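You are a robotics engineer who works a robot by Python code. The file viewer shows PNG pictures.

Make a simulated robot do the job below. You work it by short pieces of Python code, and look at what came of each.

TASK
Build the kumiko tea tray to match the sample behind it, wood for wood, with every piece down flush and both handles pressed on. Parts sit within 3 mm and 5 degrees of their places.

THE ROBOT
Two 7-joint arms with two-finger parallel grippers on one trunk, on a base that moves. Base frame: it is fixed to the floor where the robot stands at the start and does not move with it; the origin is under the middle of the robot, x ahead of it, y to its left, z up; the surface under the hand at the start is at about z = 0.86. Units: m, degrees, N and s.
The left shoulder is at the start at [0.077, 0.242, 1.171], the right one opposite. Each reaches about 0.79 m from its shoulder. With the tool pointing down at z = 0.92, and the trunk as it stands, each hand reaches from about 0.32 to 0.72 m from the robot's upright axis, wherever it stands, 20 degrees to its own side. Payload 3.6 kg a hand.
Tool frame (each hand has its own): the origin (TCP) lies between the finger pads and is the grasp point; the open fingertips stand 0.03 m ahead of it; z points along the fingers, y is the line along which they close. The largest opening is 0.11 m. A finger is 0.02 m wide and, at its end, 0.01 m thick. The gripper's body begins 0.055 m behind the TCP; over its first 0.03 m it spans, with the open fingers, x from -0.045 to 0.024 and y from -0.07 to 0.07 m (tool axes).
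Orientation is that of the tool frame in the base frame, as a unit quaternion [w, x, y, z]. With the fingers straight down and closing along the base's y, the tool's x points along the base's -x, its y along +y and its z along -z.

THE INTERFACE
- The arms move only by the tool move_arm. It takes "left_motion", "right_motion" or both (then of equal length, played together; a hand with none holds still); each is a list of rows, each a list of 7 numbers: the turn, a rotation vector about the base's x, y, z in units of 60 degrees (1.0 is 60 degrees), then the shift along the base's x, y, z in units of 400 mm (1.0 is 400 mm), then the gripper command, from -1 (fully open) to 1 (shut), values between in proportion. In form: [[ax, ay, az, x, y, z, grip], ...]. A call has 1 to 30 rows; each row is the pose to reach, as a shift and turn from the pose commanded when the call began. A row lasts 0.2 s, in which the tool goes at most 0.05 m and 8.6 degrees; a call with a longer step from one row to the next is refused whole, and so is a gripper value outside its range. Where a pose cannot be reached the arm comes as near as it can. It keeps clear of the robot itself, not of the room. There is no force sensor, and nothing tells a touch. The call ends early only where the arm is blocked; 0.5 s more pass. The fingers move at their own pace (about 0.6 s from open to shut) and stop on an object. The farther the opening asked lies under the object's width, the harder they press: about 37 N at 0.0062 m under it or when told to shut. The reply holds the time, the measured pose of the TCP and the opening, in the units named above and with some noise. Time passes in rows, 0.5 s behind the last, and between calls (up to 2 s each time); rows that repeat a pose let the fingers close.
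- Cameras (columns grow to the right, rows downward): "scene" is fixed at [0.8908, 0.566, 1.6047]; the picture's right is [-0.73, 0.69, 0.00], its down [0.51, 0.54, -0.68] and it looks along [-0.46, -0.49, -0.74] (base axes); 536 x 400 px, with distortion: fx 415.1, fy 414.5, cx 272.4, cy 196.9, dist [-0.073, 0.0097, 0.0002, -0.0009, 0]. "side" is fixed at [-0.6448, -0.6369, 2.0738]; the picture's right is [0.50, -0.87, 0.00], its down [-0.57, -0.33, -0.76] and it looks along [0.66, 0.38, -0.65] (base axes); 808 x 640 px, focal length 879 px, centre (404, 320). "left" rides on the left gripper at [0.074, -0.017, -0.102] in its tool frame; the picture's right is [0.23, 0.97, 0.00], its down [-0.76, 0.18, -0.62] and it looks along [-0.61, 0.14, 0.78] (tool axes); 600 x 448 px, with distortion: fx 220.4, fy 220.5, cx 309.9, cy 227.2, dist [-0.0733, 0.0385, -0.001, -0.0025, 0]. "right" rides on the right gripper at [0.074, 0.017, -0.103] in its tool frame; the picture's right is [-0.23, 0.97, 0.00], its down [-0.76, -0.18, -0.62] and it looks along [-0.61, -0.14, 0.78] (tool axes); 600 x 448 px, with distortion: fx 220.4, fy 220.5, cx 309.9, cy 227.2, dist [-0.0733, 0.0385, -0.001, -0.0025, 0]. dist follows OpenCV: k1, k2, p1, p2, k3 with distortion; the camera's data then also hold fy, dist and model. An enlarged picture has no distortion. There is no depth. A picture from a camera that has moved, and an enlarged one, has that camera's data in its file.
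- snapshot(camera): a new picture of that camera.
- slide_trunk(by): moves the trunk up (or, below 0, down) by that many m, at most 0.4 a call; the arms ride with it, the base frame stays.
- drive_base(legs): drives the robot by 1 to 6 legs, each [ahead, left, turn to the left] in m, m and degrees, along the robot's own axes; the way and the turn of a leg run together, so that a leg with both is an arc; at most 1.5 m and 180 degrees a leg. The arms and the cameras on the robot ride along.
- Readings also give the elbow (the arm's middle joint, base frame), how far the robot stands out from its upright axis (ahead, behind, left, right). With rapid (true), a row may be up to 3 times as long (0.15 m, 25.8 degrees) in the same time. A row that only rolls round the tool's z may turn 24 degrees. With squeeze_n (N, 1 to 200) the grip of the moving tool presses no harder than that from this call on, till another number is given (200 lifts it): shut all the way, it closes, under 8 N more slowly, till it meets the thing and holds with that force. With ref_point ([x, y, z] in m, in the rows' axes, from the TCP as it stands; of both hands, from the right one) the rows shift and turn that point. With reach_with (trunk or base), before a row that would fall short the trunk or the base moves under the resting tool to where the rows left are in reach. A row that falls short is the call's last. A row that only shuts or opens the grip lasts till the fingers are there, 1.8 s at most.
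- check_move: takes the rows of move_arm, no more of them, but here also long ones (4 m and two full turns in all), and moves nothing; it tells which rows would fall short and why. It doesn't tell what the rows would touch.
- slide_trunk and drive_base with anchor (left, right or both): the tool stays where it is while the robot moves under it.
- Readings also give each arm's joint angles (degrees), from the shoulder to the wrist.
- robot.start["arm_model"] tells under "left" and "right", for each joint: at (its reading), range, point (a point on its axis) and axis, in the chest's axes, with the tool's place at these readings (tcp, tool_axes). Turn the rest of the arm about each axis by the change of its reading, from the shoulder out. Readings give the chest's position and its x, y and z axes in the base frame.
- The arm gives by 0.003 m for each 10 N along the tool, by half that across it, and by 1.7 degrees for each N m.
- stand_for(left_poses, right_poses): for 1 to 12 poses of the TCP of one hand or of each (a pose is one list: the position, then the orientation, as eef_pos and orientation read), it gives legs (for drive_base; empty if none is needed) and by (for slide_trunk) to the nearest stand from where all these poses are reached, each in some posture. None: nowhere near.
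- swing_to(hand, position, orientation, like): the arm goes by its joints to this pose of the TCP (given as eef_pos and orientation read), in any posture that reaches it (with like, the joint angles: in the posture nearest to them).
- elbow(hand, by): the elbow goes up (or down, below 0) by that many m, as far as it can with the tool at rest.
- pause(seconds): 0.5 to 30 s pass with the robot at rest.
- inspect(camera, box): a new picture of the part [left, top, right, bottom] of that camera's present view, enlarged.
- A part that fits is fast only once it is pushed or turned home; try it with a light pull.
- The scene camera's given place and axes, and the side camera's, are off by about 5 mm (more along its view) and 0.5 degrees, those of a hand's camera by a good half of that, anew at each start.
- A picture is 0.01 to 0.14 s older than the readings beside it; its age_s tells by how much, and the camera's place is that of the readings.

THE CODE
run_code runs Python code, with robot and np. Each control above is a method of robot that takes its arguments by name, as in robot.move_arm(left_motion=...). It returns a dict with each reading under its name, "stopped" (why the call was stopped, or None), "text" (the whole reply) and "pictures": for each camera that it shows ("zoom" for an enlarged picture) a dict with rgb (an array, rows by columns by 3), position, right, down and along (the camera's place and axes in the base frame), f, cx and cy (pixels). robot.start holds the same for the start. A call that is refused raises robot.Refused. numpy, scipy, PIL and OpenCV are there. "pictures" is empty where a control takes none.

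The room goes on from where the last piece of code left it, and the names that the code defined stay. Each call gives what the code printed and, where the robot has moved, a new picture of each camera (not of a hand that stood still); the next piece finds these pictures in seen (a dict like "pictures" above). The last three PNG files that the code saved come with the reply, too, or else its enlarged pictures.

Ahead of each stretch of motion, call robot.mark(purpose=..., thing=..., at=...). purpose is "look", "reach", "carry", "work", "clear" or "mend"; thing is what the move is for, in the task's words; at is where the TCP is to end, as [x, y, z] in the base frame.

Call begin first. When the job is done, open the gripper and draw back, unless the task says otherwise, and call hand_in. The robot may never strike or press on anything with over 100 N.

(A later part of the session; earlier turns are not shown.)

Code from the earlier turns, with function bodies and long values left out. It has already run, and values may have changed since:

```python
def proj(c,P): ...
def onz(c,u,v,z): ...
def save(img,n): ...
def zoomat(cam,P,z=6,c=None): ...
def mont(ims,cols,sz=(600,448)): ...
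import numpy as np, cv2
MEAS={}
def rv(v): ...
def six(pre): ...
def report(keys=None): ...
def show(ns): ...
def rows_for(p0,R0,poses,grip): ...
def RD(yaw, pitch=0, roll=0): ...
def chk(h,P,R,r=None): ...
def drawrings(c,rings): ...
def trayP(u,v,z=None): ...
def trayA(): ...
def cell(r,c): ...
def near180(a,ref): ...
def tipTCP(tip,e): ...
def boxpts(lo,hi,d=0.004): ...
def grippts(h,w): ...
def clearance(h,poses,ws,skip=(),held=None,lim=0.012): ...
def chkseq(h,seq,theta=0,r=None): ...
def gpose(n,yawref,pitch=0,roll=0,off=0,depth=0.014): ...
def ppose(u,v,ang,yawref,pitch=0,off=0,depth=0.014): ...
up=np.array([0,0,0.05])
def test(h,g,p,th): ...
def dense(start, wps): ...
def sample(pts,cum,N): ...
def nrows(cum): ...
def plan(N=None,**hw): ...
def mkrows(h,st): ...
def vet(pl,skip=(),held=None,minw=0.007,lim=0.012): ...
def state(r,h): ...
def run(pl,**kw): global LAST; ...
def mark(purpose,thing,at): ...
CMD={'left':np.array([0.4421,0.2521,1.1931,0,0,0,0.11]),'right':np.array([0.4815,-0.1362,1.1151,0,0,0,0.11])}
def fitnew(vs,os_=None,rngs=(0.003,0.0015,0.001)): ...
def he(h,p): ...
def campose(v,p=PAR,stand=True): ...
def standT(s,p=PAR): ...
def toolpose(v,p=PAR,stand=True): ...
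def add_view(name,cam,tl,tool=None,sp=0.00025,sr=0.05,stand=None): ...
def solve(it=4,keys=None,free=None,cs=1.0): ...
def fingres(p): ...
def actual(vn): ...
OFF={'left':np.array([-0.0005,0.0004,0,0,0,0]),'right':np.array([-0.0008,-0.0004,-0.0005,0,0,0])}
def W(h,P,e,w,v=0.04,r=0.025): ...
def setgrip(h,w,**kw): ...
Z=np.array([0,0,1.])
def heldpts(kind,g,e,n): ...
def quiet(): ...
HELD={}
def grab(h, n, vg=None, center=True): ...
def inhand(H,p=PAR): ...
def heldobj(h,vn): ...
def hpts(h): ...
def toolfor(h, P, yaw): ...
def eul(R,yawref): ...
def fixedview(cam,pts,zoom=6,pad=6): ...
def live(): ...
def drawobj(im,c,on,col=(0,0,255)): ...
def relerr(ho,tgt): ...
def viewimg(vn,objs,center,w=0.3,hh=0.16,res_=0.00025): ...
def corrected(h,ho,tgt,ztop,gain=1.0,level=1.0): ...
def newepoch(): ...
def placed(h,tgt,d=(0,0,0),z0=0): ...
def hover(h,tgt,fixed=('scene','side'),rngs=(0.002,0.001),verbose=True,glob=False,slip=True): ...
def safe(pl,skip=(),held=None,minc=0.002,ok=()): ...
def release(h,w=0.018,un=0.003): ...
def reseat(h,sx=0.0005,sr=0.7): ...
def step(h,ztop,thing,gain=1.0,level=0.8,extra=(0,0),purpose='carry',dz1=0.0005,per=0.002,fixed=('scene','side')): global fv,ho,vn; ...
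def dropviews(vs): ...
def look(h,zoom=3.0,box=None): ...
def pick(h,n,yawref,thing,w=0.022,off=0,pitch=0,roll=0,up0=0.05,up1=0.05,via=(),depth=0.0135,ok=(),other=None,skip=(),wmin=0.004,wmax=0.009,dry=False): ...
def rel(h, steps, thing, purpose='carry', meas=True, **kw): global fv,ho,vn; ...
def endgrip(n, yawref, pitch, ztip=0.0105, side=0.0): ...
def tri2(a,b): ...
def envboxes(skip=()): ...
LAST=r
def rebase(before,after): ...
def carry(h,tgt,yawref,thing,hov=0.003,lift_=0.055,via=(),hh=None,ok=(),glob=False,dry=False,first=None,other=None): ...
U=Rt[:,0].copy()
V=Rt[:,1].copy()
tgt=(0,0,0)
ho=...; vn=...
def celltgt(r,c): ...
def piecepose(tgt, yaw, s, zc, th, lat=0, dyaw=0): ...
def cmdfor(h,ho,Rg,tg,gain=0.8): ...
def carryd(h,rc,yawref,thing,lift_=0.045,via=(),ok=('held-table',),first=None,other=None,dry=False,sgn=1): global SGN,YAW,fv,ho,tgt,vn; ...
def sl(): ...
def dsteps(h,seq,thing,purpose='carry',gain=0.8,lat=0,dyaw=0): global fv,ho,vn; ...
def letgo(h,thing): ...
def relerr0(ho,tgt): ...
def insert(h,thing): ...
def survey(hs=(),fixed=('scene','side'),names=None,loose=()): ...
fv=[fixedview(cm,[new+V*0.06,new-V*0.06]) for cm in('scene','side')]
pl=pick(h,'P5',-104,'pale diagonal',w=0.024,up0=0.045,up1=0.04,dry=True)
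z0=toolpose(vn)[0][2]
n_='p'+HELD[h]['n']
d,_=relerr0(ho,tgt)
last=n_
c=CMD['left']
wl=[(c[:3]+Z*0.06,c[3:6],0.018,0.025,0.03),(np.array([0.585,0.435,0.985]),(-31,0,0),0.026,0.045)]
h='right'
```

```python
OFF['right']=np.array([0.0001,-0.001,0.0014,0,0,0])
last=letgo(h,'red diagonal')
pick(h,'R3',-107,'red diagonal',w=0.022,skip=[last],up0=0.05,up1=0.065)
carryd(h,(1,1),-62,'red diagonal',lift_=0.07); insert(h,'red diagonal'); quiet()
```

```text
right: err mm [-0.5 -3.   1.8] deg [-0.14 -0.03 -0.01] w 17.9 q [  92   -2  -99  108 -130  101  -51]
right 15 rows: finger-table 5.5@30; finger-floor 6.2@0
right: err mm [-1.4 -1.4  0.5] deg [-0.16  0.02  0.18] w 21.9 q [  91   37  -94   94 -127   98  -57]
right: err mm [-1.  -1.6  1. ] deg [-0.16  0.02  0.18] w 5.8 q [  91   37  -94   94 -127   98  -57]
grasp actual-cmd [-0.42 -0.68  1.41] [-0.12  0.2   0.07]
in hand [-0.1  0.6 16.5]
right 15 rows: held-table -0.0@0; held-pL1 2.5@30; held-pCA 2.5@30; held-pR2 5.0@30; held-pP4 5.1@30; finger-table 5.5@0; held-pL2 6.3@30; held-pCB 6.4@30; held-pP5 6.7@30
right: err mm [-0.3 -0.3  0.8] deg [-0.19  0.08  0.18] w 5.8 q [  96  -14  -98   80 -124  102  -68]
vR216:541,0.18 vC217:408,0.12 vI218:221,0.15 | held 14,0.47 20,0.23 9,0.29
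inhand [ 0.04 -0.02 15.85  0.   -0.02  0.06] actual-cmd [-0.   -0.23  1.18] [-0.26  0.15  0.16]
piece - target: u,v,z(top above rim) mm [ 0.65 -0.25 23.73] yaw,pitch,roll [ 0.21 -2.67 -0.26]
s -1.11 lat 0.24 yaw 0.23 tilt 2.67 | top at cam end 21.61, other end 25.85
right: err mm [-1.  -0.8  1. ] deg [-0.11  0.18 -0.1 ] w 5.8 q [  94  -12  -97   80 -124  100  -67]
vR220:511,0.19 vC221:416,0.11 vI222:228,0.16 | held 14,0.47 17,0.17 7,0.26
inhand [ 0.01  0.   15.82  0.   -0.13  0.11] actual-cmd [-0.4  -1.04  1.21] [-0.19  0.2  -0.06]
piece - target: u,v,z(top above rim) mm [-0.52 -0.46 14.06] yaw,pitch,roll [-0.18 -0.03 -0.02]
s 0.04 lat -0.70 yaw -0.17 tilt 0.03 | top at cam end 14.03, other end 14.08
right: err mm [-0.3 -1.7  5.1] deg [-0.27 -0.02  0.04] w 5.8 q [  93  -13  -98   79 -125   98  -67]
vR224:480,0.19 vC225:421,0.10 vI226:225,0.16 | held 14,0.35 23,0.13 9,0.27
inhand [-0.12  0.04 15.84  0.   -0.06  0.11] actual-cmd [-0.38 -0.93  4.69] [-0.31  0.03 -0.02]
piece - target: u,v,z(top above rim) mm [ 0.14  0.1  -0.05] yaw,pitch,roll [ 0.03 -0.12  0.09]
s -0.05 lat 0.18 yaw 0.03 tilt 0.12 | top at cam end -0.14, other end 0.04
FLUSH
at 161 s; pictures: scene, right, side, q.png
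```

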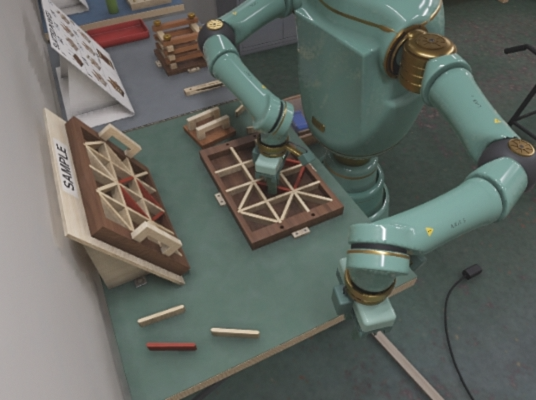

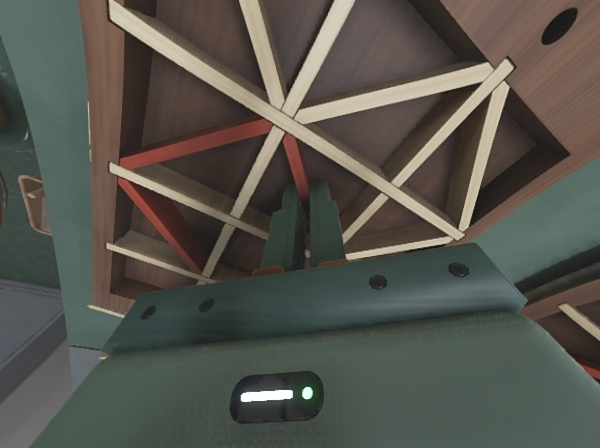

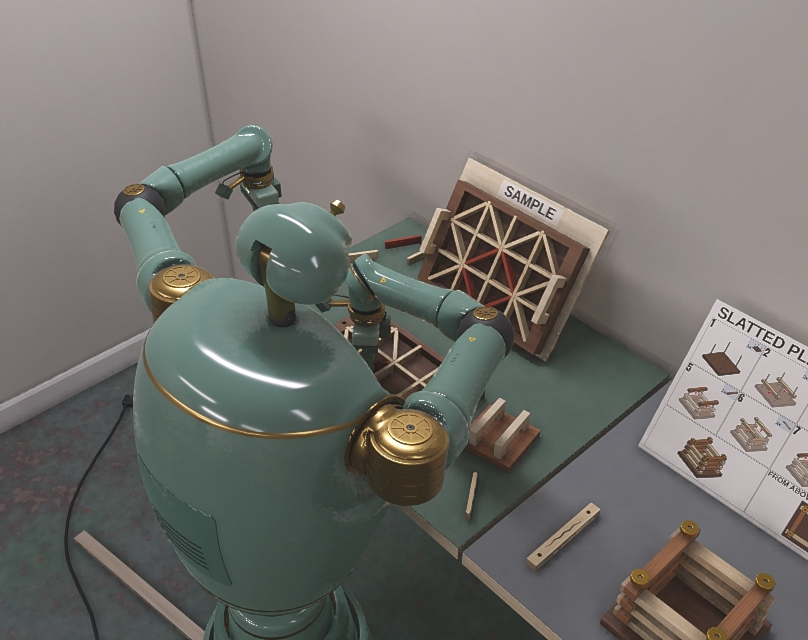

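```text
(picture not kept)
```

```python
last=letgo(h,'red diagonal'); c=CMD[h]
pl=safe(plan(right=[(c[:3]+Z*0.055,c[3:6],0.018,0.025,0.03),(np.array([0.305,-0.205,0.985]),(-145,0,0),0.026,0.045)]),skip=[last])
mark('reach','pale diagonal',pl[h][-1][:3]); r=run(pl); print(r['right_elbow'],r['left_elbow'])
def chkseq(h,seq,dth):
    c=CMD[h]; Rz=rv([0,0,-np.radians(dth)]); poses=[]; lab=[]; prev=(c[:3].copy(),c[3:6].copy())
    for j,(P,e) in enumerate(seq):
        e2=np.array(e,float)-[dth,0,0]; P2=Rz@P
        n=int(np.ceil(max(np.abs(e2-prev[1]).max()/40,np.linalg.norm(P2-prev[0])/0.15,0.5)))
        for k in range(1,n+1): poses.append((prev[0]+(P2-prev[0])*k/n,RD(*(prev[1]+(e2-prev[1])*k/n)))); lab.append(j)
        prev=(P2,e2)
    try: o=robot.check_move(**{h+'_motion':rows_for(c[:3],RD(*c[3:6]),poses,-1)})
    except robot.Refused as e: return 'REF '+str(e)
    t=o['text'].split('; with reach_with')[0]
    return 'ok' if 'every row' in t else t[27:150]+' '+''.join(map(str,lab))
def test(h,g,p,th): return chkseq(h,[(g[0]+up,g[1]),g,(g[0]+up,g[1]),(p[0]+up,p[1]),p],th)
for dth in(-14,-18,-22):
    print('turn',dth)
    for pt in(12,20): print('R1',pt,test('left',gpose('R1',-43,pt),ppose(*cell(1,2),-152,pt),dth))
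    print('P1',test('left',gpose('P1',-20,12,-10),ppose(*cell(0,2),-62,12),dth))
    print('P1b',test('left',gpose('P1',-20,35),ppose(*cell(0,2),-62,35),dth))
    print('P1c',test('left',gpose('P1',-20,35),ppose(*cell(0,3),28,35),dth))
    print('P2',test('left',gpose('P2',-47),ppose(*cell(0,3),28),dth))
    print('P2b',test('left',gpose('P2',-47),ppose(*cell(0,3),-152),dth))
    print('P7',test('right',gpose('P7',-207),ppose(*cell(1,3),-242),dth))
    print('P8',test('right',gpose('P8',-162),ppose(*cell(2,3),-152),dth))
    print('H2',test('right',gpose('H2',-186),(trayP(0,-0.158,0.935),(-197,0,0)),dth))
    print('Hslot',chkseq('left',[(trayP(0,0.158,0.985),(-17,0,0)),(trayP(0,0.158,0.935),(-17,0,0))],dth))
for pt,ro in[(0,-10),(12,-10),(20,-6),(28,0),(35,0),(40,0)]:
    g,e=gpose('P1',-20,pt,ro); print('P1',pt,ro,clearance('left',[(g,RD(*e)),(g-RD(*e)[:,2]*0.03,RD(*e))],[0.022,0.022],skip=['P1'],lim=0.02))
```

```text
right: err mm [-1.6 -1.7  0.9] deg [-0.27 -0.02  0.04] w 17.6 q [  93  -12  -98   79 -125   98  -67]
right 14 rows: finger-floor 5.4@0
right: err mm [ 0.3 -0.4  0.7] deg [ 0.14 -0.07  0.17] w 25.8 q [  92   41  -81  136 -132  120    6]
[0.2337, -0.4828, 1.1445] [0.3013, 0.4809, 1.1674]
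turn -14
R1 12  row 2, 3, 4 (row 2: the arm is stretched; short by 0.012 m and 1.0 degrees; another posture of the arm reaches the last po 001233334
R1 20 ok
P1 ok
P1b ok
P1c  row 8 (row 8: joint 3, 7 at its end (1 is at the shoulder); short by 0.021 m and 0.0 degrees; another posture of the arm r 00123334
P2 ok
P2b ok
P7 ok
P8 ok
H2 ok
Hslot ok
turn -18
R1 12  row 2 (row 2: the arm is stretched; short by 0.01 m and 0.0 degrees; another posture of the arm reaches the last pose 01233334
R1 20 ok
P1 ok
P1b ok
P1c  row 6, 7 (row 6: joint 3, 7 at its end (1 is at the shoulder); short by 0.073 m and 9.0 degrees; another posture of the ar 0123334
P2 ok
P2b ok
P7 ok
P8 ok
H2 ok
Hslot ok
turn -22
R1 12 ok
R1 20 ok
P1 ok
P1b  row 6 (row 6: joint 4 at its end (1 is at the shoulder); short by 0.029 m and 3.0 degrees; another posture of the arm reac 0123334
P1c  row 6, 7 (row 6: joint 7 at its end (1 is at the shoulder); short by 0.119 m and 13.0 degrees; the last pose is in reach w 0123334
P2 ok
P2b ok
P7 ok
P8 ok
H2 ok
Hslot ok
P1 0 -10 finger-table 1.5@0; body-board 6.3@0
P1 12 -10 finger-table -0.4@0; body-board 6.6@0
P1 20 -6 finger-table -0.1@0; body-board 1.3@0; body-smp 19.1@0
P1 28 0 finger-table 1.1@0; body-board 6.3@0; body-smp 11.2@0; body-smph1 15.4@0
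P1 35 0 finger-table 0.5@0; body-smp 11.9@0; body-board 13.4@0; body-smph1 15.9@0
P1 40 0 finger-table 0.2@0; body-smp 12.5@0; body-smph1 16.3@0; body-board 18.0@0
at 165 s; pictures: scene, right, side
```

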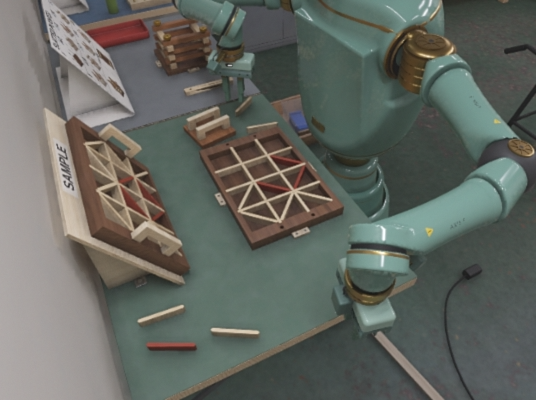

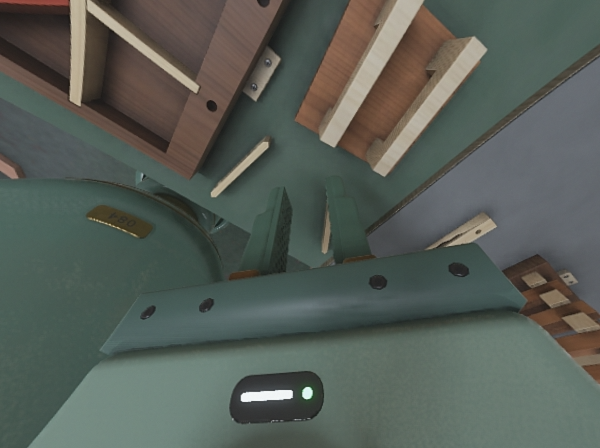

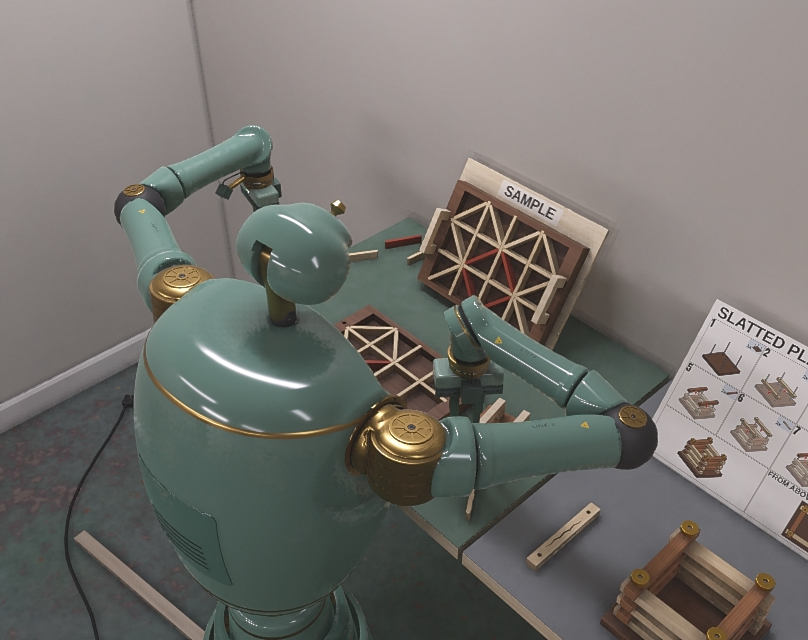

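```python
before=dict(LAST)
mark('reach','far pale diagonal',rv([0,0,np.radians(-16)])@CMD['left'][:3])
r=robot.drive_base(legs=[[0,0,-16]]); LAST=r; print(r['stopped'],r['robot x, y, heading'],r['stands out'])
rebase(before,LAST)
newepoch(); a=look('left'); b=look('right')
fitnew([a,b],rngs=(0.005,0.003,0.0015,0.001))
report([k for k in MEAS if k[0] in [a,b]]); show(six(a+'.')); show(six(b+'.')); print(actual(a),actual(b))
vs=survey()
save(viewimg(vs[0],[],trayP(0,0),0.36,0.26,0.0004),'a.png')
```

```text
None [0.0004, 0.0022, -28.7] [0.541, 0.306, 0.608, 0.491]
left: err mm [ 0.7  0.2 -1.3] deg [0.09 0.21 0.2 ] w 26.2 q [  94   74  -83   77  125 -113   21]
right: err mm [ 0.5 -1.5  2.3] deg [ 0.15 -0.21  0.28] w 25.8 q [  92   41  -81  136 -132  120    6]
turn -16.63977004532307 [-0.00135368  0.00039411  0.        ]
('vL227', 'tray') 41 med|r| 0.13 in 0.90
('vL227', 'P1') 11 med|r| 0.12 in 1.00
('vL227', 'P2') 24 med|r| 0.08 in 1.00
('vL227', 'smp') 41 med|r| 0.27 in 0.98
('vL227', 'pCA') 8 med|r| 0.21 in 1.00
('vL227', 'pP6') 20 med|r| 0.26 in 1.00
('vL227', 'pP5') 6 med|r| 0.26 in 1.00
('vR228', 'tray') 34 med|r| 0.17 in 1.00
('vR228', 'P7') 32 med|r| 0.28 in 1.00
('vR228', 'P8') 32 med|r| 0.25 in 1.00
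('vR228', 'H2') 6 med|r| 0.25 in 1.00
vL227.x=-0.17(0.21)  vL227.y=-0.80(0.13)  vL227.z=-0.42(0.14)  vL227.a=0.08(0.03)  vL227.b=0.05(0.04)  vL227.c=0.08(0.02)
vR228.x=1.54(0.20)  vR228.y=-0.63(0.19)  vR228.z=-0.30(0.21)  vR228.a=0.03(0.05)  vR228.b=-0.06(0.05)  vR228.c=-0.08(0.03)
(array([ 1.15, -0.49, -0.5 ]), array([0.01, 0.15, 0.2 ])) (array([ 0.5 , -0.51,  1.75]), array([ 0.06, -0.11,  0.2 ]))
pL2 du -0.04 dv 0.03 yaw -0.03 z -0.16(0.08) ends +-0.02(0.12) n=127
pL1 du -0.20 dv 0.00 yaw 0.01 z -0.18(0.09) ends +-0.08(0.15) n=105
pCA du -0.09 dv 0.18 yaw -0.00 z -0.19(0.16) ends +--0.03(0.17) n=38
pCC du -0.04 dv -0.13 yaw 0.02 z -0.22(0.06) ends +-0.07(0.09) n=113
pCB du -0.04 dv -0.11 yaw 0.01 z -0.23(0.07) ends +-0.00(0.11) n=95
pP3 du -0.11 dv 0.30 yaw 0.02 z -0.15(0.15) ends +--0.05(0.08) n=0
pP4 du -0.12 dv 0.23 yaw 0.02 z -0.36(0.18) ends +--0.14(0.08) n=21
pR2 du -0.06 dv 0.10 yaw 0.32 z -0.18(0.18) ends +--0.47(0.08) n=20
pP6 du -0.10 dv 0.11 yaw 0.07 z 0.00(0.15) ends +-0.03(0.07) n=32
pP5 du 0.38 dv 0.28 yaw 0.15 z -0.11(0.15) ends +-0.03(0.07) n=36
pR4 du -0.14 dv -0.13 yaw -0.07 z 0.05(0.09) ends +-0.01(0.07) n=43
pR3 du 0.04 dv 0.39 yaw -0.01 z 0.00(0.11) ends +-0.01(0.07) n=36
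at 167 s; pictures: scene, right, left, side, a.png
```

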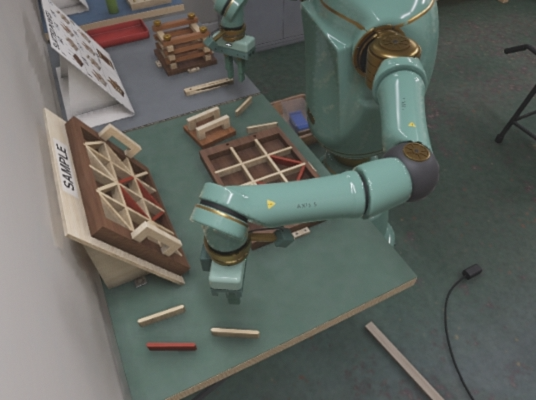

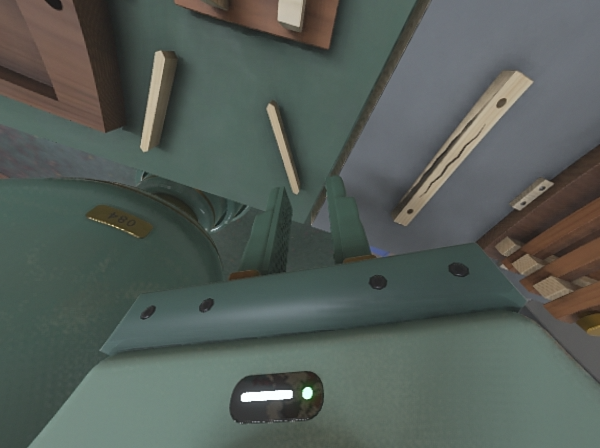

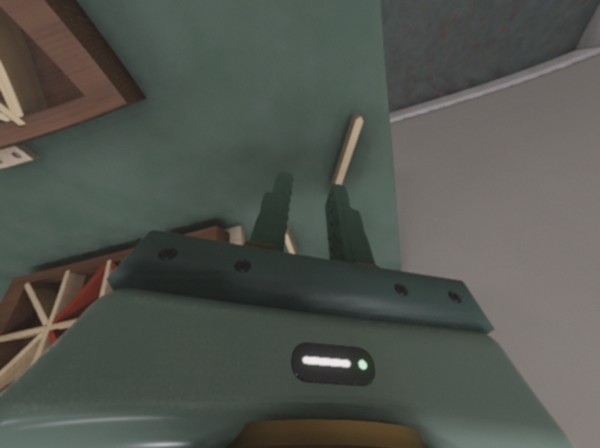

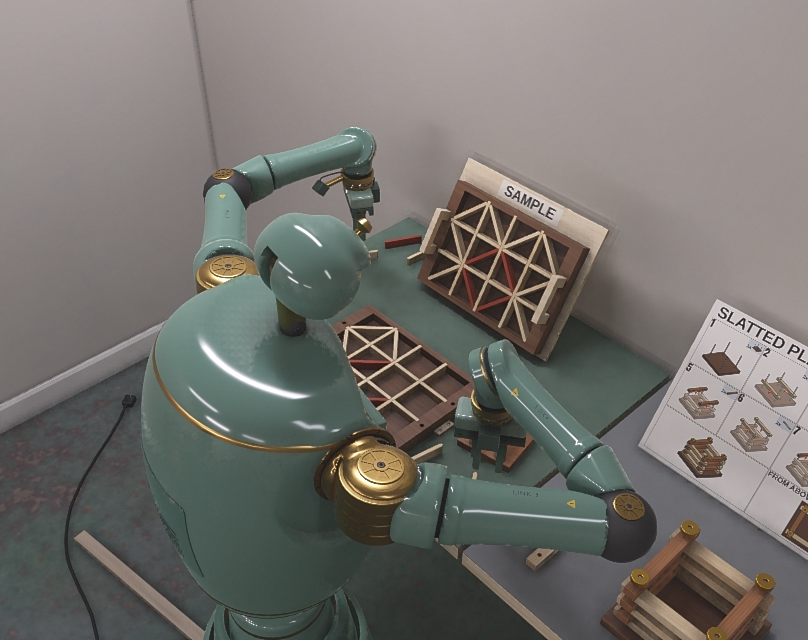

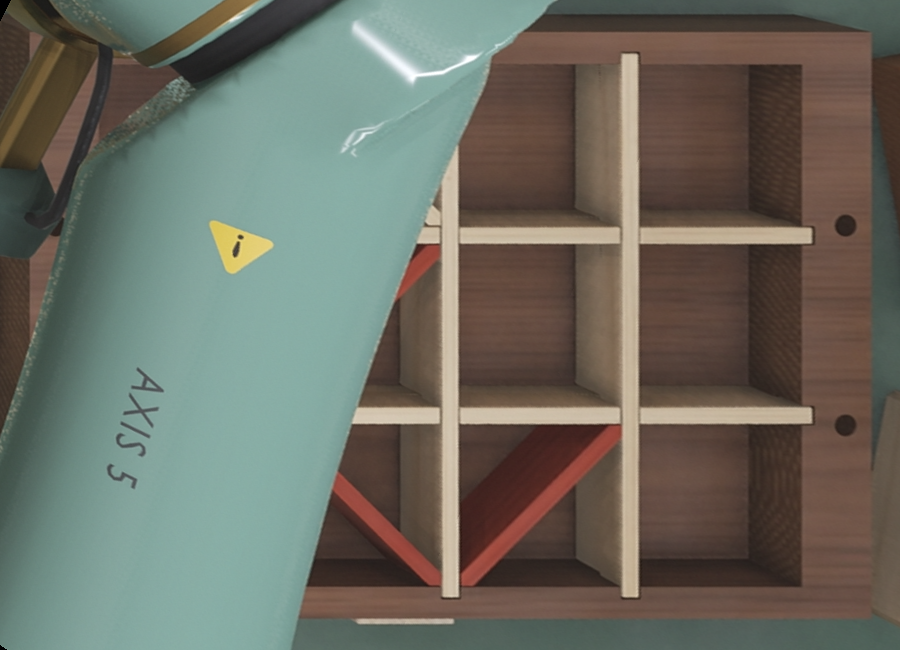

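```python
cs=robot.start['pictures']['scene']; cd=robot.start['pictures']['side']
z_=robot.inspect(camera='scene',box=[140,0,240,80])['pictures']['zoom']; im=z_['rgb'].copy()
for (u,v) in[(640,577),(689,528),(765,581)]:
    for zz in(0.94,0.97,1.0,1.03):
        P=onz(cd,u,v,zz); p_=proj(z_,P); cv2.circle(im,(int(p_[0]),int(p_[1])),3,(0,255,255),-1); cv2.putText(im,'%.2f'%zz,(int(p_[0])+4,int(p_[1])),0,0.35,(255,255,0))
    print([np.round(onz(cd,u,v,zz),3) for zz in(0.97,1.0)])
save(im,'a.png'); print(LAST['right_elbow'])
```

```text
[array([ 0.143, -0.573,  0.97 ]), array([ 0.122, -0.575,  1.   ])]
[array([ 0.262, -0.609,  0.97 ]), array([ 0.237, -0.61 ,  1.   ])]
[array([ 0.226, -0.73 ,  0.97 ]), array([ 0.203, -0.727,  1.   ])]
[0.0854, -0.5293, 1.139]
at 167 s; pictures: a.png
```

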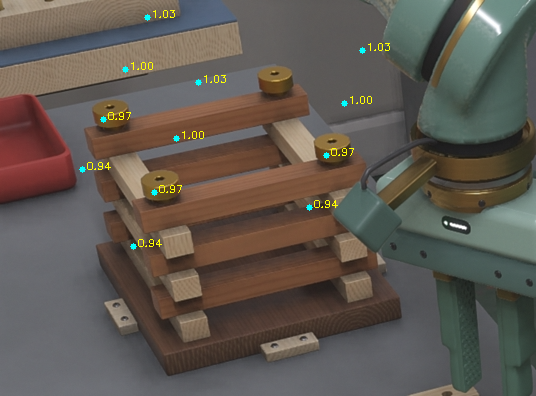

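```python
_env1=envboxes
def envboxes(skip=()):
    B=_env1(skip); B['torso']=(rv([0,0,np.radians(-28.7)]),B['torso'][1],B['torso'][2]); return B
h='left'; OFF['left']=np.array([0.0002,-0.0003,0.0,0.2,0,0])
pick(h,'P2',-47,'pale diagonal',w=0.026,up0=0,up1=0.04)
OFF['left']=np.array([-0.0005,-0.0003,0.0,0.0,0,0])
carryd(h,(0,3),28,'pale diagonal',lift_=0.055); insert(h,'pale diagonal'); quiet()
```

```text
left 6 rows: finger-table 5.5@12
left: err mm [ 1.6 -0.6 -0. ] deg [0.15 0.06 0.29] w 26.2 q [ 83  67 -82  61 117 -97   5]
left: err mm [ 1.8 -0.7 -0. ] deg [0.26 0.01 0.29] w 5.9 q [ 83  67 -82  61 117 -97   5]
grasp actual-cmd [ 1.61 -1.12  0.11] [0.37 0.07 0.27]
in hand [ 1.5 -0.5 16.6]
left 17 rows: held-table -0.1@0; held-rimv-1 2.3@34; held-pL2 2.5@34; finger-table 5.5@0; held-rimu1 6.1@34; held-pCC 6.4@34
left: err mm [ 0.7 -0.1  0.8] deg [-0.09  0.23  0.13] w 5.9 q [ 100   34 -101  114  115  -98  167]
vL233:516,0.19 vC234:188,0.17 vI235:318,0.13 | held 9,0.29 12,0.21 17,0.48
inhand [ 0.86 -0.03 16.4  -0.   -0.08 -0.06] actual-cmd [ 0.95 -0.2   0.34] [-0.08  0.29  0.12]
piece - target: u,v,z(top above rim) mm [ 2.86  1.98 23.87] yaw,pitch,roll [ 0.06 -2.29  0.07]
s -3.82 lat -0.61 yaw 0.05 tilt 2.29 | top at cam end 22.06, other end 25.69
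left: err mm [ 0.7 -0.7  1. ] deg [-0.23  0.05  0.06] w 5.9 q [  98   34 -100  113  114  -96  165]
vL237:456,0.19 vC238:183,0.14 vI239:319,0.13 | held 11,0.52 12,0.12 19,0.21
inhand [ 0.71 -0.01 16.52  0.   -0.28 -0.09] actual-cmd [1.01 0.05 0.48] [-0.14  0.02  0.19]
piece - target: u,v,z(top above rim) mm [ 0.04  0.13 14.02] yaw,pitch,roll [ 0.05 -0.42 -0.18]
s -0.20 lat 0.03 yaw 0.05 tilt 0.42 | top at cam end 13.69, other end 14.35
left: err mm [ 0.5 -0.5  4.8] deg [-0.2   0.07  0.45] w 5.9 q [  96   34 -100  112  112  -95  164]
vL241:360,0.23 vC242:194,0.12 vI243:291,0.15 | held 11,0.31 12,0.17 20,0.14
inhand [ 0.5  -0.03 16.54  0.    0.12 -0.07] actual-cmd [ 1.07 -0.28  4.18] [-0.03 -0.02  0.4 ]
piece - target: u,v,z(top above rim) mm [ 0.25 -0.16  0.18] yaw,pitch,roll [0.22 0.32 0.08]
s -0.01 lat -0.28 yaw 0.23 tilt -0.32 | top at cam end 0.43, other end -0.08
NOT FLUSH
at 176 s; pictures: scene, left, side, q.png
```

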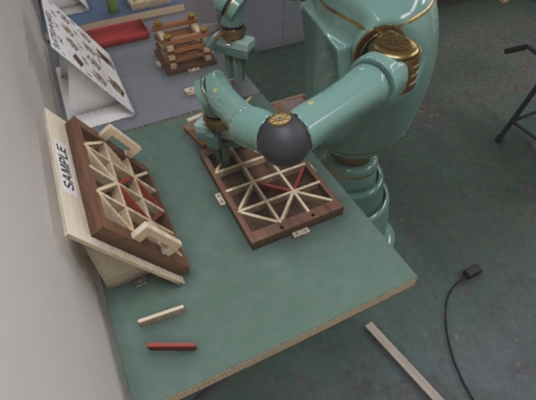

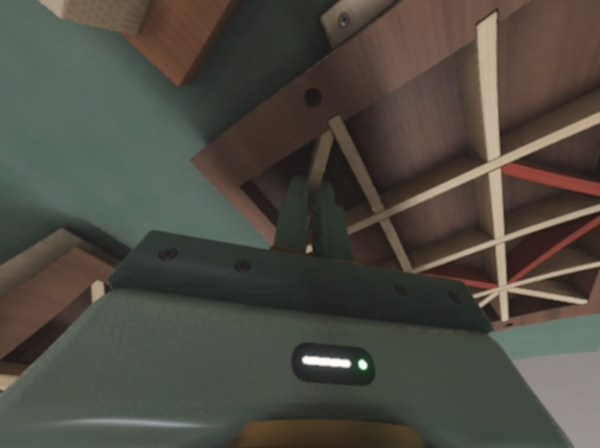

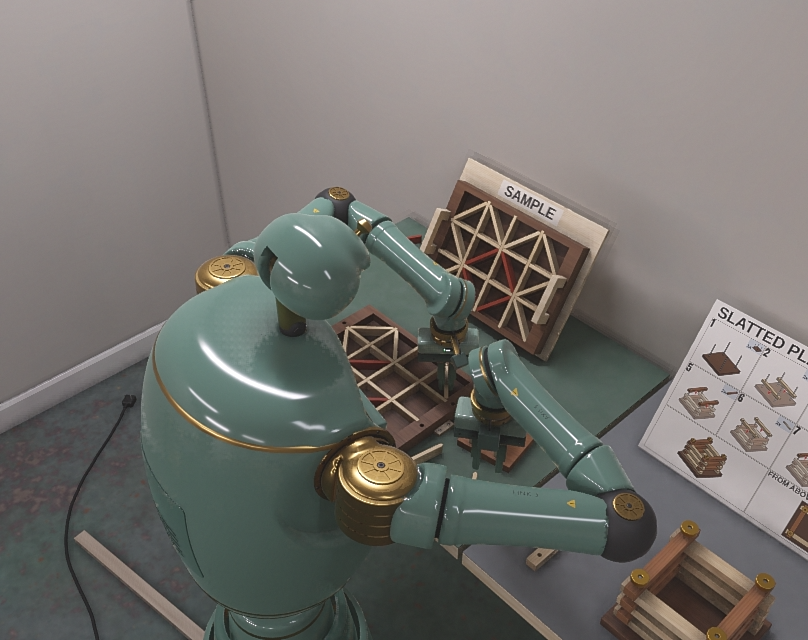

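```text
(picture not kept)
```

```python
last=letgo(h,'pale diagonal'); OFF['left']=np.array([0.0014,-0.0008,0.0,0.3,0,0])
pick(h,'R1',-43,'far red diagonal',w=0.026,pitch=20,depth=0.0118,skip=[last],up0=0.05,up1=0.04,via=[(np.array([0.68,0.20,0.955]),(-25,14,0),0.024,0.045,0.06)])
quiet()
```

```text
left: err mm [ 0.6 -0.5 -1. ] deg [-0.2   0.07  0.45] w 17.4 q [  96   34 -101  112  111  -95  164]
left 17 rows: finger-table 4.1@34; finger-floor 5.5@0
left: err mm [1.8 1.3 0.3] deg [0.17 0.12 0.24] w 25.7 q [ 82  52 -74  32 117 -79 -16]
left: err mm [ 1.   0.4 -0.2] deg [0.25 0.33 0.23] w 5.9 q [ 82  52 -74  32 117 -79 -16]
grasp actual-cmd [ 0.72 -0.15 -0.55] [0.24 0.28 0.11]
in hand [-3.2  0.  18.3]
at 181 s; pictures: scene, left, side, q.png
```

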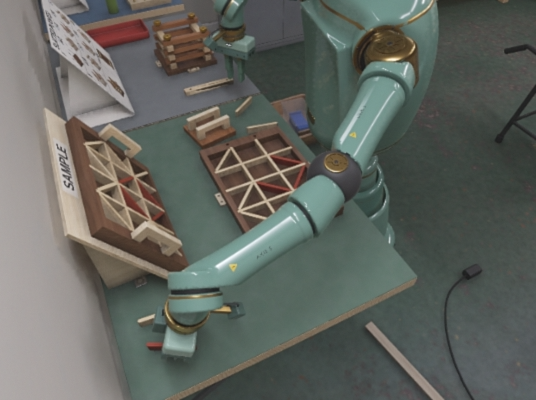

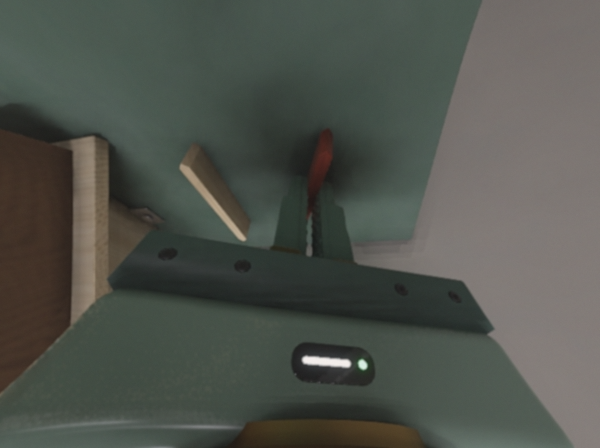

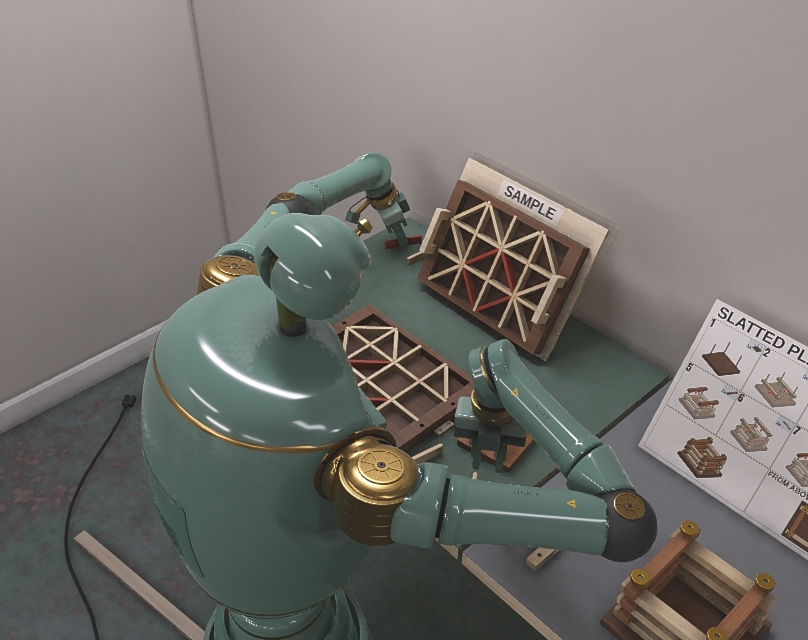

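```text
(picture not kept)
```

```python
OFF['left']=np.array([0.0003,-0.0003,0.0,0.4,0,0])
carryd(h,(1,2),-152,'far red diagonal',lift_=0.05,via=[(np.array([0.66,0.19,0.945]),(-75,20,0),0,0.045,0.06)])
save(viewimg(vn,[ho],trayP(tgt[0],tgt[1],0.91),0.14,0.14,0.0003),'a.png')
```

```text
left 19 rows: held-table 0.6@0; held-pL2 2.4@38; held-pCB 2.5@38; finger-table 4.1@0; held-pR3 5.5@38; held-pL1 6.1@38; held-pCC 6.3@38; held-pR4 6.4@38
left: err mm [ 0.7  0.2 -0.7] deg [0.17 0.12 0.18] w 5.9 q [ 79  59 -81 127 124 -93 -32]
vL246:541,0.18 vC247:283,0.15 vI248:437,0.15 | held 15,0.33
inhand [-3.02  0.06 17.98 -0.   -0.42  0.03] actual-cmd [ 0.56  0.45 -0.42] [0.17 0.05 0.2 ]
piece - target: u,v,z(top above rim) mm [-0.83 -0.02 23.13] yaw,pitch,roll [-0.14 -2.88 -0.18]
s -1.10 lat -0.61 yaw -0.16 tilt 2.88 | top at cam end 20.84, other end 25.42
at 185 s; pictures: scene, left, side, a.png
```

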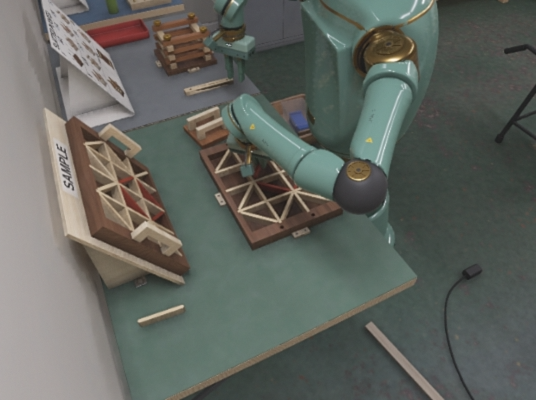

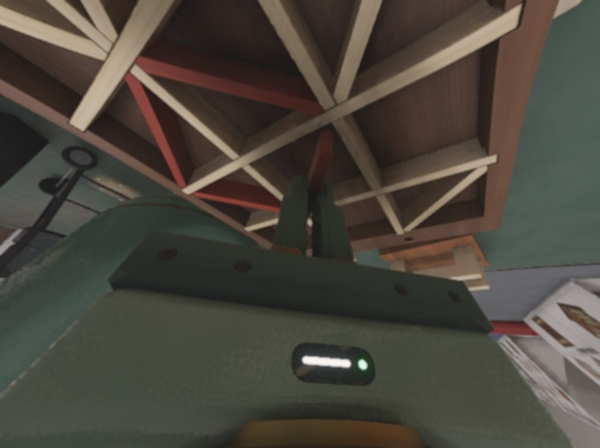

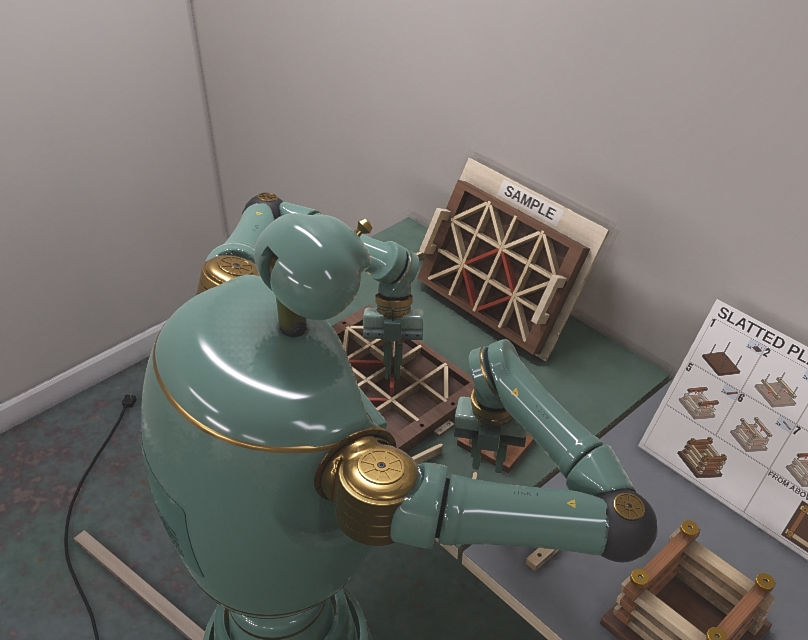

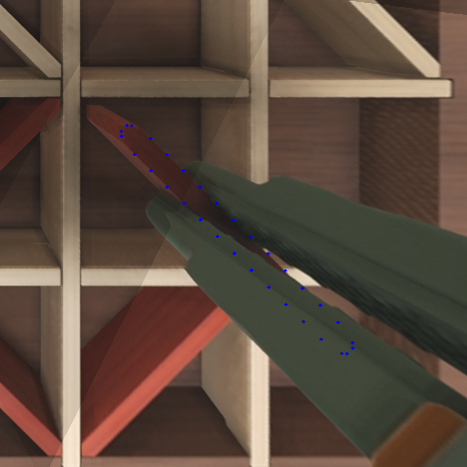

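```python
insert(h,'far red diagonal'); quiet()
```

```text
left: err mm [ 1.5 -0.1  0.8] deg [0.53 0.01 0.21] w 5.9 q [ 79  58 -82 128 120 -93 -29]
vL250:527,0.18 vC251:293,0.14 vI252:421,0.15 | held 14,0.22
inhand [-2.93  0.03 17.75  0.   -0.67  0.03] actual-cmd [0.88 0.31 0.69] [0.25 0.   0.31]
piece - target: u,v,z(top above rim) mm [ 0.8   0.56 15.27] yaw,pitch,roll [ 0.11 -0.17 -0.05]
s 0.93 lat 0.16 yaw 0.10 tilt 0.17 | top at cam end 15.14, other end 15.41
left: err mm [1.8 0.2 4.5] deg [0.   0.31 0.4 ] w 5.9 q [ 77  58 -82 126 118 -92 -31]
vL254:487,0.15 vC255:302,0.13 vI256:374,0.12 | held 5,0.14 17,0.20 3,0.86
inhand [-3.62 -0.01 17.41 -0.   -0.38  0.01] actual-cmd [2.   0.73 3.8 ] [0.04 0.32 0.42]
piece - target: u,v,z(top above rim) mm [0.42 0.3  0.23] yaw,pitch,roll [ 0.13 -0.09  0.04]
s 0.49 lat 0.09 yaw 0.09 tilt 0.09 | top at cam end 0.16, other end 0.30
FLUSH
at 188 s; pictures: scene, left, side, q.png
```

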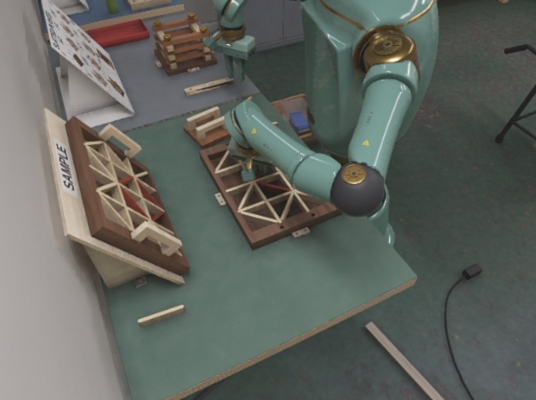

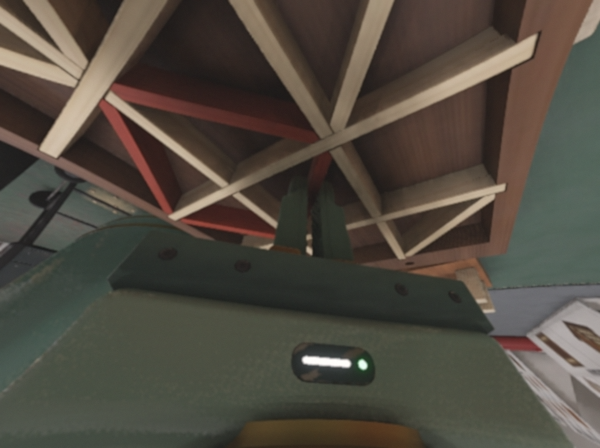

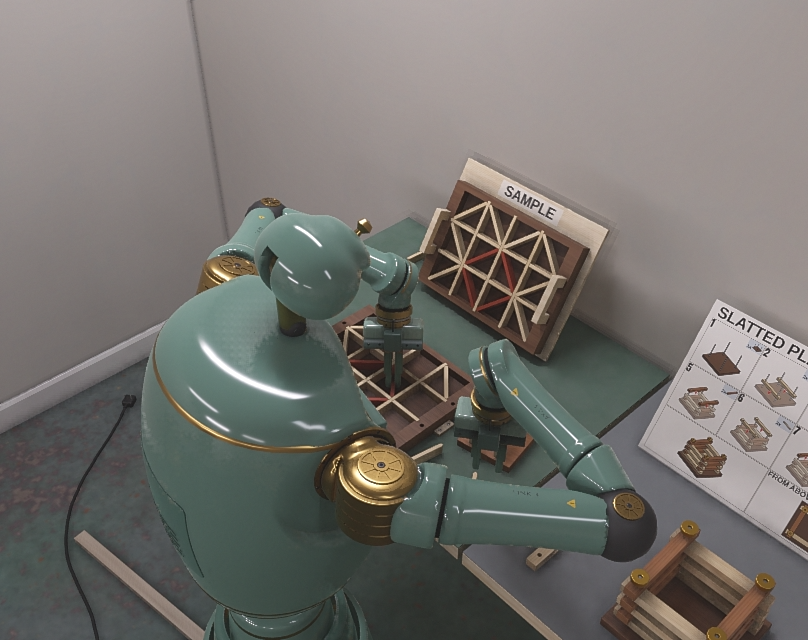

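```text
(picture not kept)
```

```python
last=letgo(h,'far red diagonal'); OFF['left']=np.array([0.001,-0.0003,-0.0002,0.2,0,0])
g,e=gpose('P1',-20,32,0,0,0.0103); ap=-RD(*e)[:,2]; c=CMD[h].copy()
pl=safe(plan(left=[(c[:3]+Z*0.05,c[3:6],0.018,0.025,0.025),(np.array([0.64,0.21,0.955]),(-45,28,0),0.022,0.045,0.05),W(h,g+ap*0.03+Z*0.015+V*0.004,e,0.024,0.035,0.015),W(h,g,e,0.024,0.012)]),skip=['P1',last],minc=0.003)
print(clearance(h,[(s[:3],RD(*s[3:6])) for s in pl[h]],pl[h][:,6],skip=[last],lim=0.015))
mark('reach','far pale diagonal',g); run(pl); r=setgrip(h,0); assert 0.004<r['left_width']<0.009
vg=look(h); newepoch(); fitnew([vg],[o for o in live() if o!='P1'],rngs=(0.004,0.002,0.001)); print('grasp actual-cmd',*actual(vg)); report([k for k in MEAS if k[0]==vg]); grab(h,'P1',vg); quiet()
```

```text
left: err mm [0.7 0.  1.1] deg [ 0.46 -0.06  0.44] w 18.0 q [ 77  58 -83 127 117 -92 -30]
left 24 rows: finger-floor 2.7@0; finger-table 4.2@48
finger-table 4.4@23; finger-P1 7.3@21; finger-pL1 10.5@0; finger-pCC 10.8@0; body-smp 11.7@23; finger-pCB 12.0@0; finger-pL2 12.4@0; finger-floor 12.8@0; body-board 14.2@23
left: err mm [ 0.4  0.3 -1.1] deg [-0.08  0.24  0.2 ] w 23.8 q [ 78  64 -80  73  88 -56  35]
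left: err mm [ 2.3  0.4 -0.4] deg [-0.08  0.24  0.2 ] w 5.8 q [ 78  64 -80  73  88 -56  35]
grasp actual-cmd [ 1.24  0.16 -0.57] [-0.01  0.12  0.23]
('vL257', 'smp') 16 med|r| 0.06 in 1.00
in hand [-2.9 -0.5 20.1]
at 195 s; pictures: scene, left, side, q.png
```

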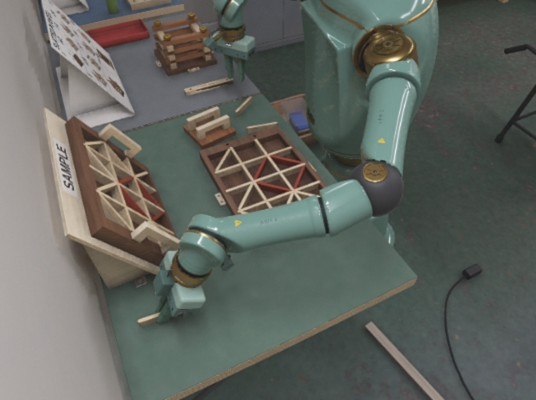

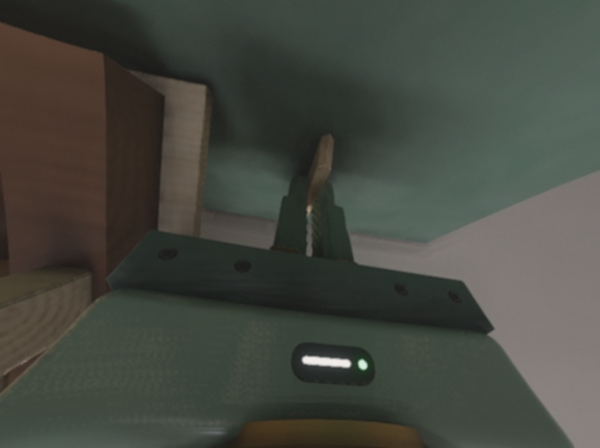

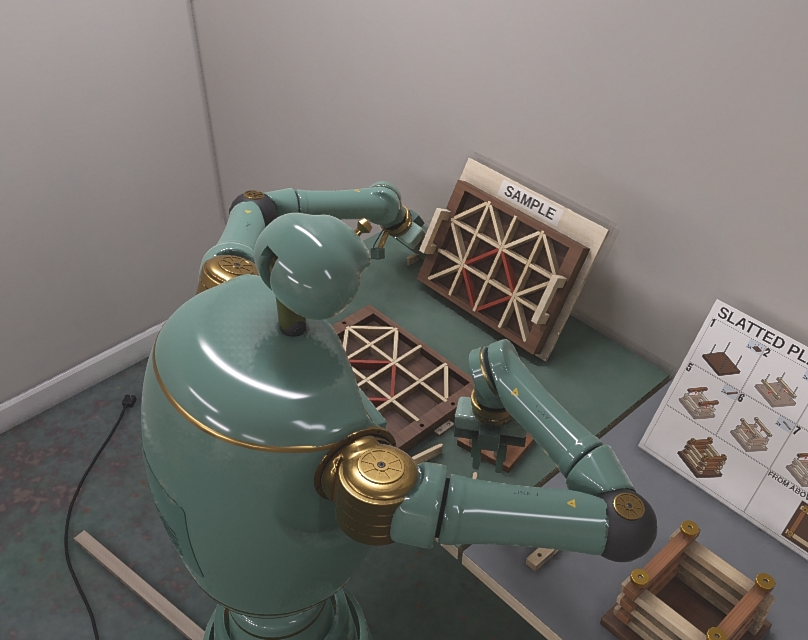

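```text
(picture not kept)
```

```python
OFF['left']=np.array([0.0007,0.0,0.0,0.3,0,0]); c=CMD[h].copy()
first=[(c[:3]+Z*0.025-U*0.015+V*0.005,c[3:6],0,0.02,0.015),(np.array([0.65,0.19,0.945]),(-30,32,0),0,0.04,0.05)]
carryd(h,(0,2),-62,'far pale diagonal',first=first,sgn=-1)
save(np.hstack([viewimg(v,[ho],trayP(tgt[0],tgt[1],0.91),0.12,0.12,0.0003) for v in [vn]+fv]),'a.png')
```

```text
left 15 rows: held-table 0.6@0; held-rimu1 2.3@30; held-pCC 2.5@30; finger-table 4.4@0; held-pP2 5.0@30; held-pL2 6.3@30; held-pCB 6.3@30; held-pR1 6.5@30; held-pP5 6.6@30
left: err mm [1.7 0.1 0.4] deg [0.03 0.02 0.43] w 5.8 q [ 76  66 -83 140  74 -77  66]
vL259:441,0.19 vC260:324,0.15 vI261:408,0.16 | held 3,0.58 14,0.21 14,0.19
inhand [-3.57  0.05 19.74 -0.   -0.43  0.01] actual-cmd [1.39 1.23 0.04] [0.05 0.11 0.47]
piece - target: u,v,z(top above rim) mm [-0.44  2.27 23.97] yaw,pitch,roll [ 0.18  2.17 -0.07]
s 2.29 lat 1.28 yaw 0.18 tilt -2.17 | top at cam end 25.69, other end 22.25
at 198 s; pictures: scene, left, side, a.png
```

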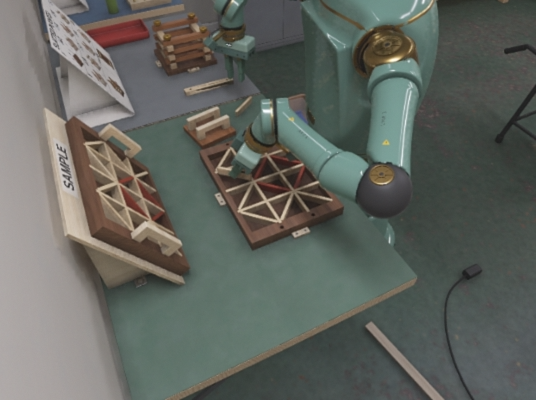

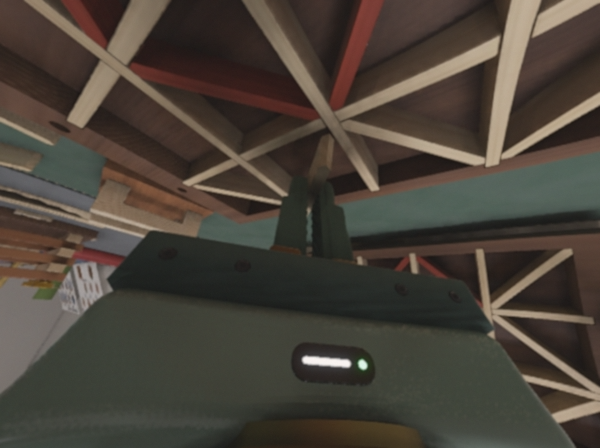

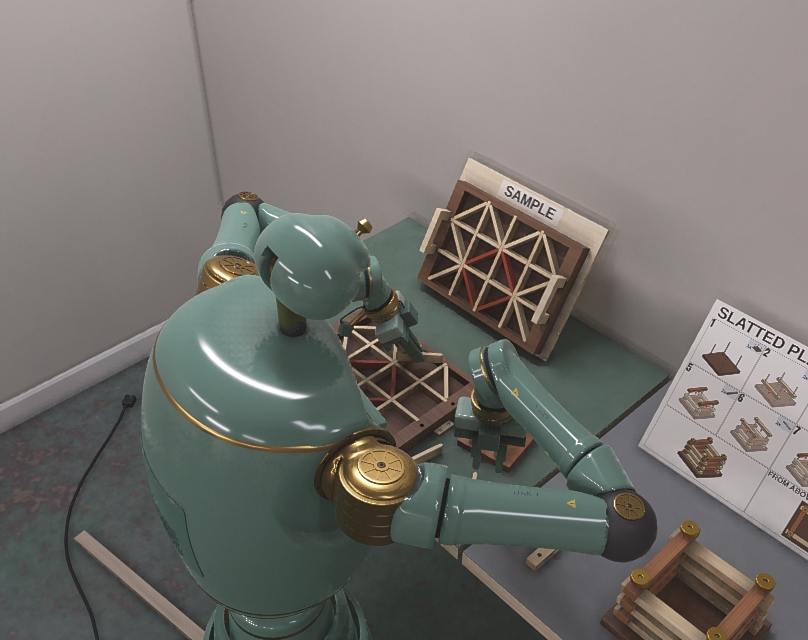

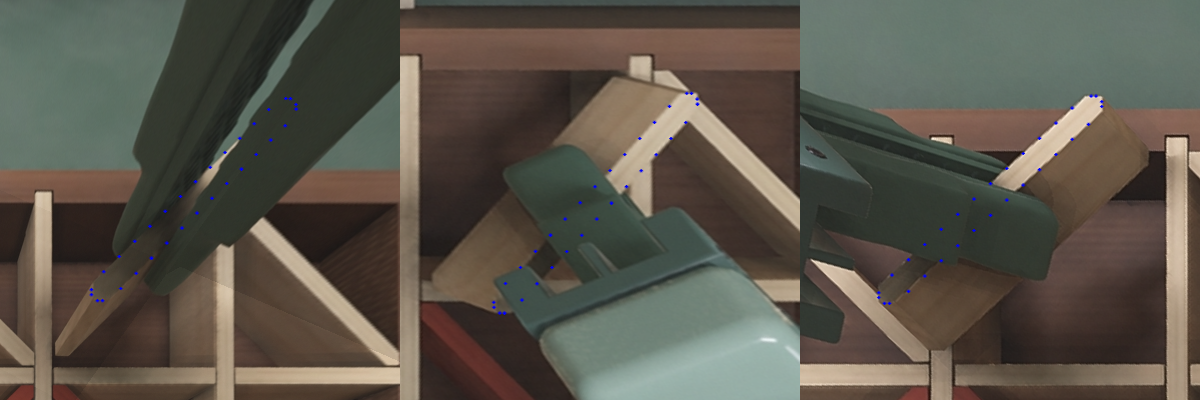

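```python
insert(h,'far pale diagonal'); quiet()
```

```text
left: err mm [0.8 0.7 1.1] deg [ 0.22 -0.03  0.21] w 5.8 q [ 73  67 -84 139  69 -74  65]
vL263:438,0.23 vC264:324,0.14 vI265:416,0.17 | held 4,0.76 12,0.36 15,0.31
inhand [-3.67  0.12 19.65 -0.   -0.44  0.01] actual-cmd [1.08 1.54 0.94] [0.27 0.21 0.17]
piece - target: u,v,z(top above rim) mm [-0.01  0.16 14.98] yaw,pitch,roll [-0.3   0.23  0.03]
s 0.16 lat 0.11 yaw -0.30 tilt -0.23 | top at cam end 15.16, other end 14.80
left: err mm [0.1 0.1 4.8] deg [ 0.07 -0.03  0.52] w 5.8 q [ 71  66 -84 138  64 -72  66]
vL267:430,0.24 vC268:294,0.12 vI269:397,0.16 | held 3,0.08 12,0.10 19,0.16
inhand [-3.73  0.08 19.71 -0.   -0.18 -0.01] actual-cmd [0.67 0.82 4.34] [ 0.01 -0.02  0.43]
piece - target: u,v,z(top above rim) mm [-0.07 -0.61 -0.04] yaw,pitch,roll [ 0.27 -0.07  0.08]
s -0.39 lat -0.47 yaw 0.24 tilt 0.07 | top at cam end -0.10, other end 0.02
FLUSH
at 201 s; pictures: scene, left, side, q.png
```

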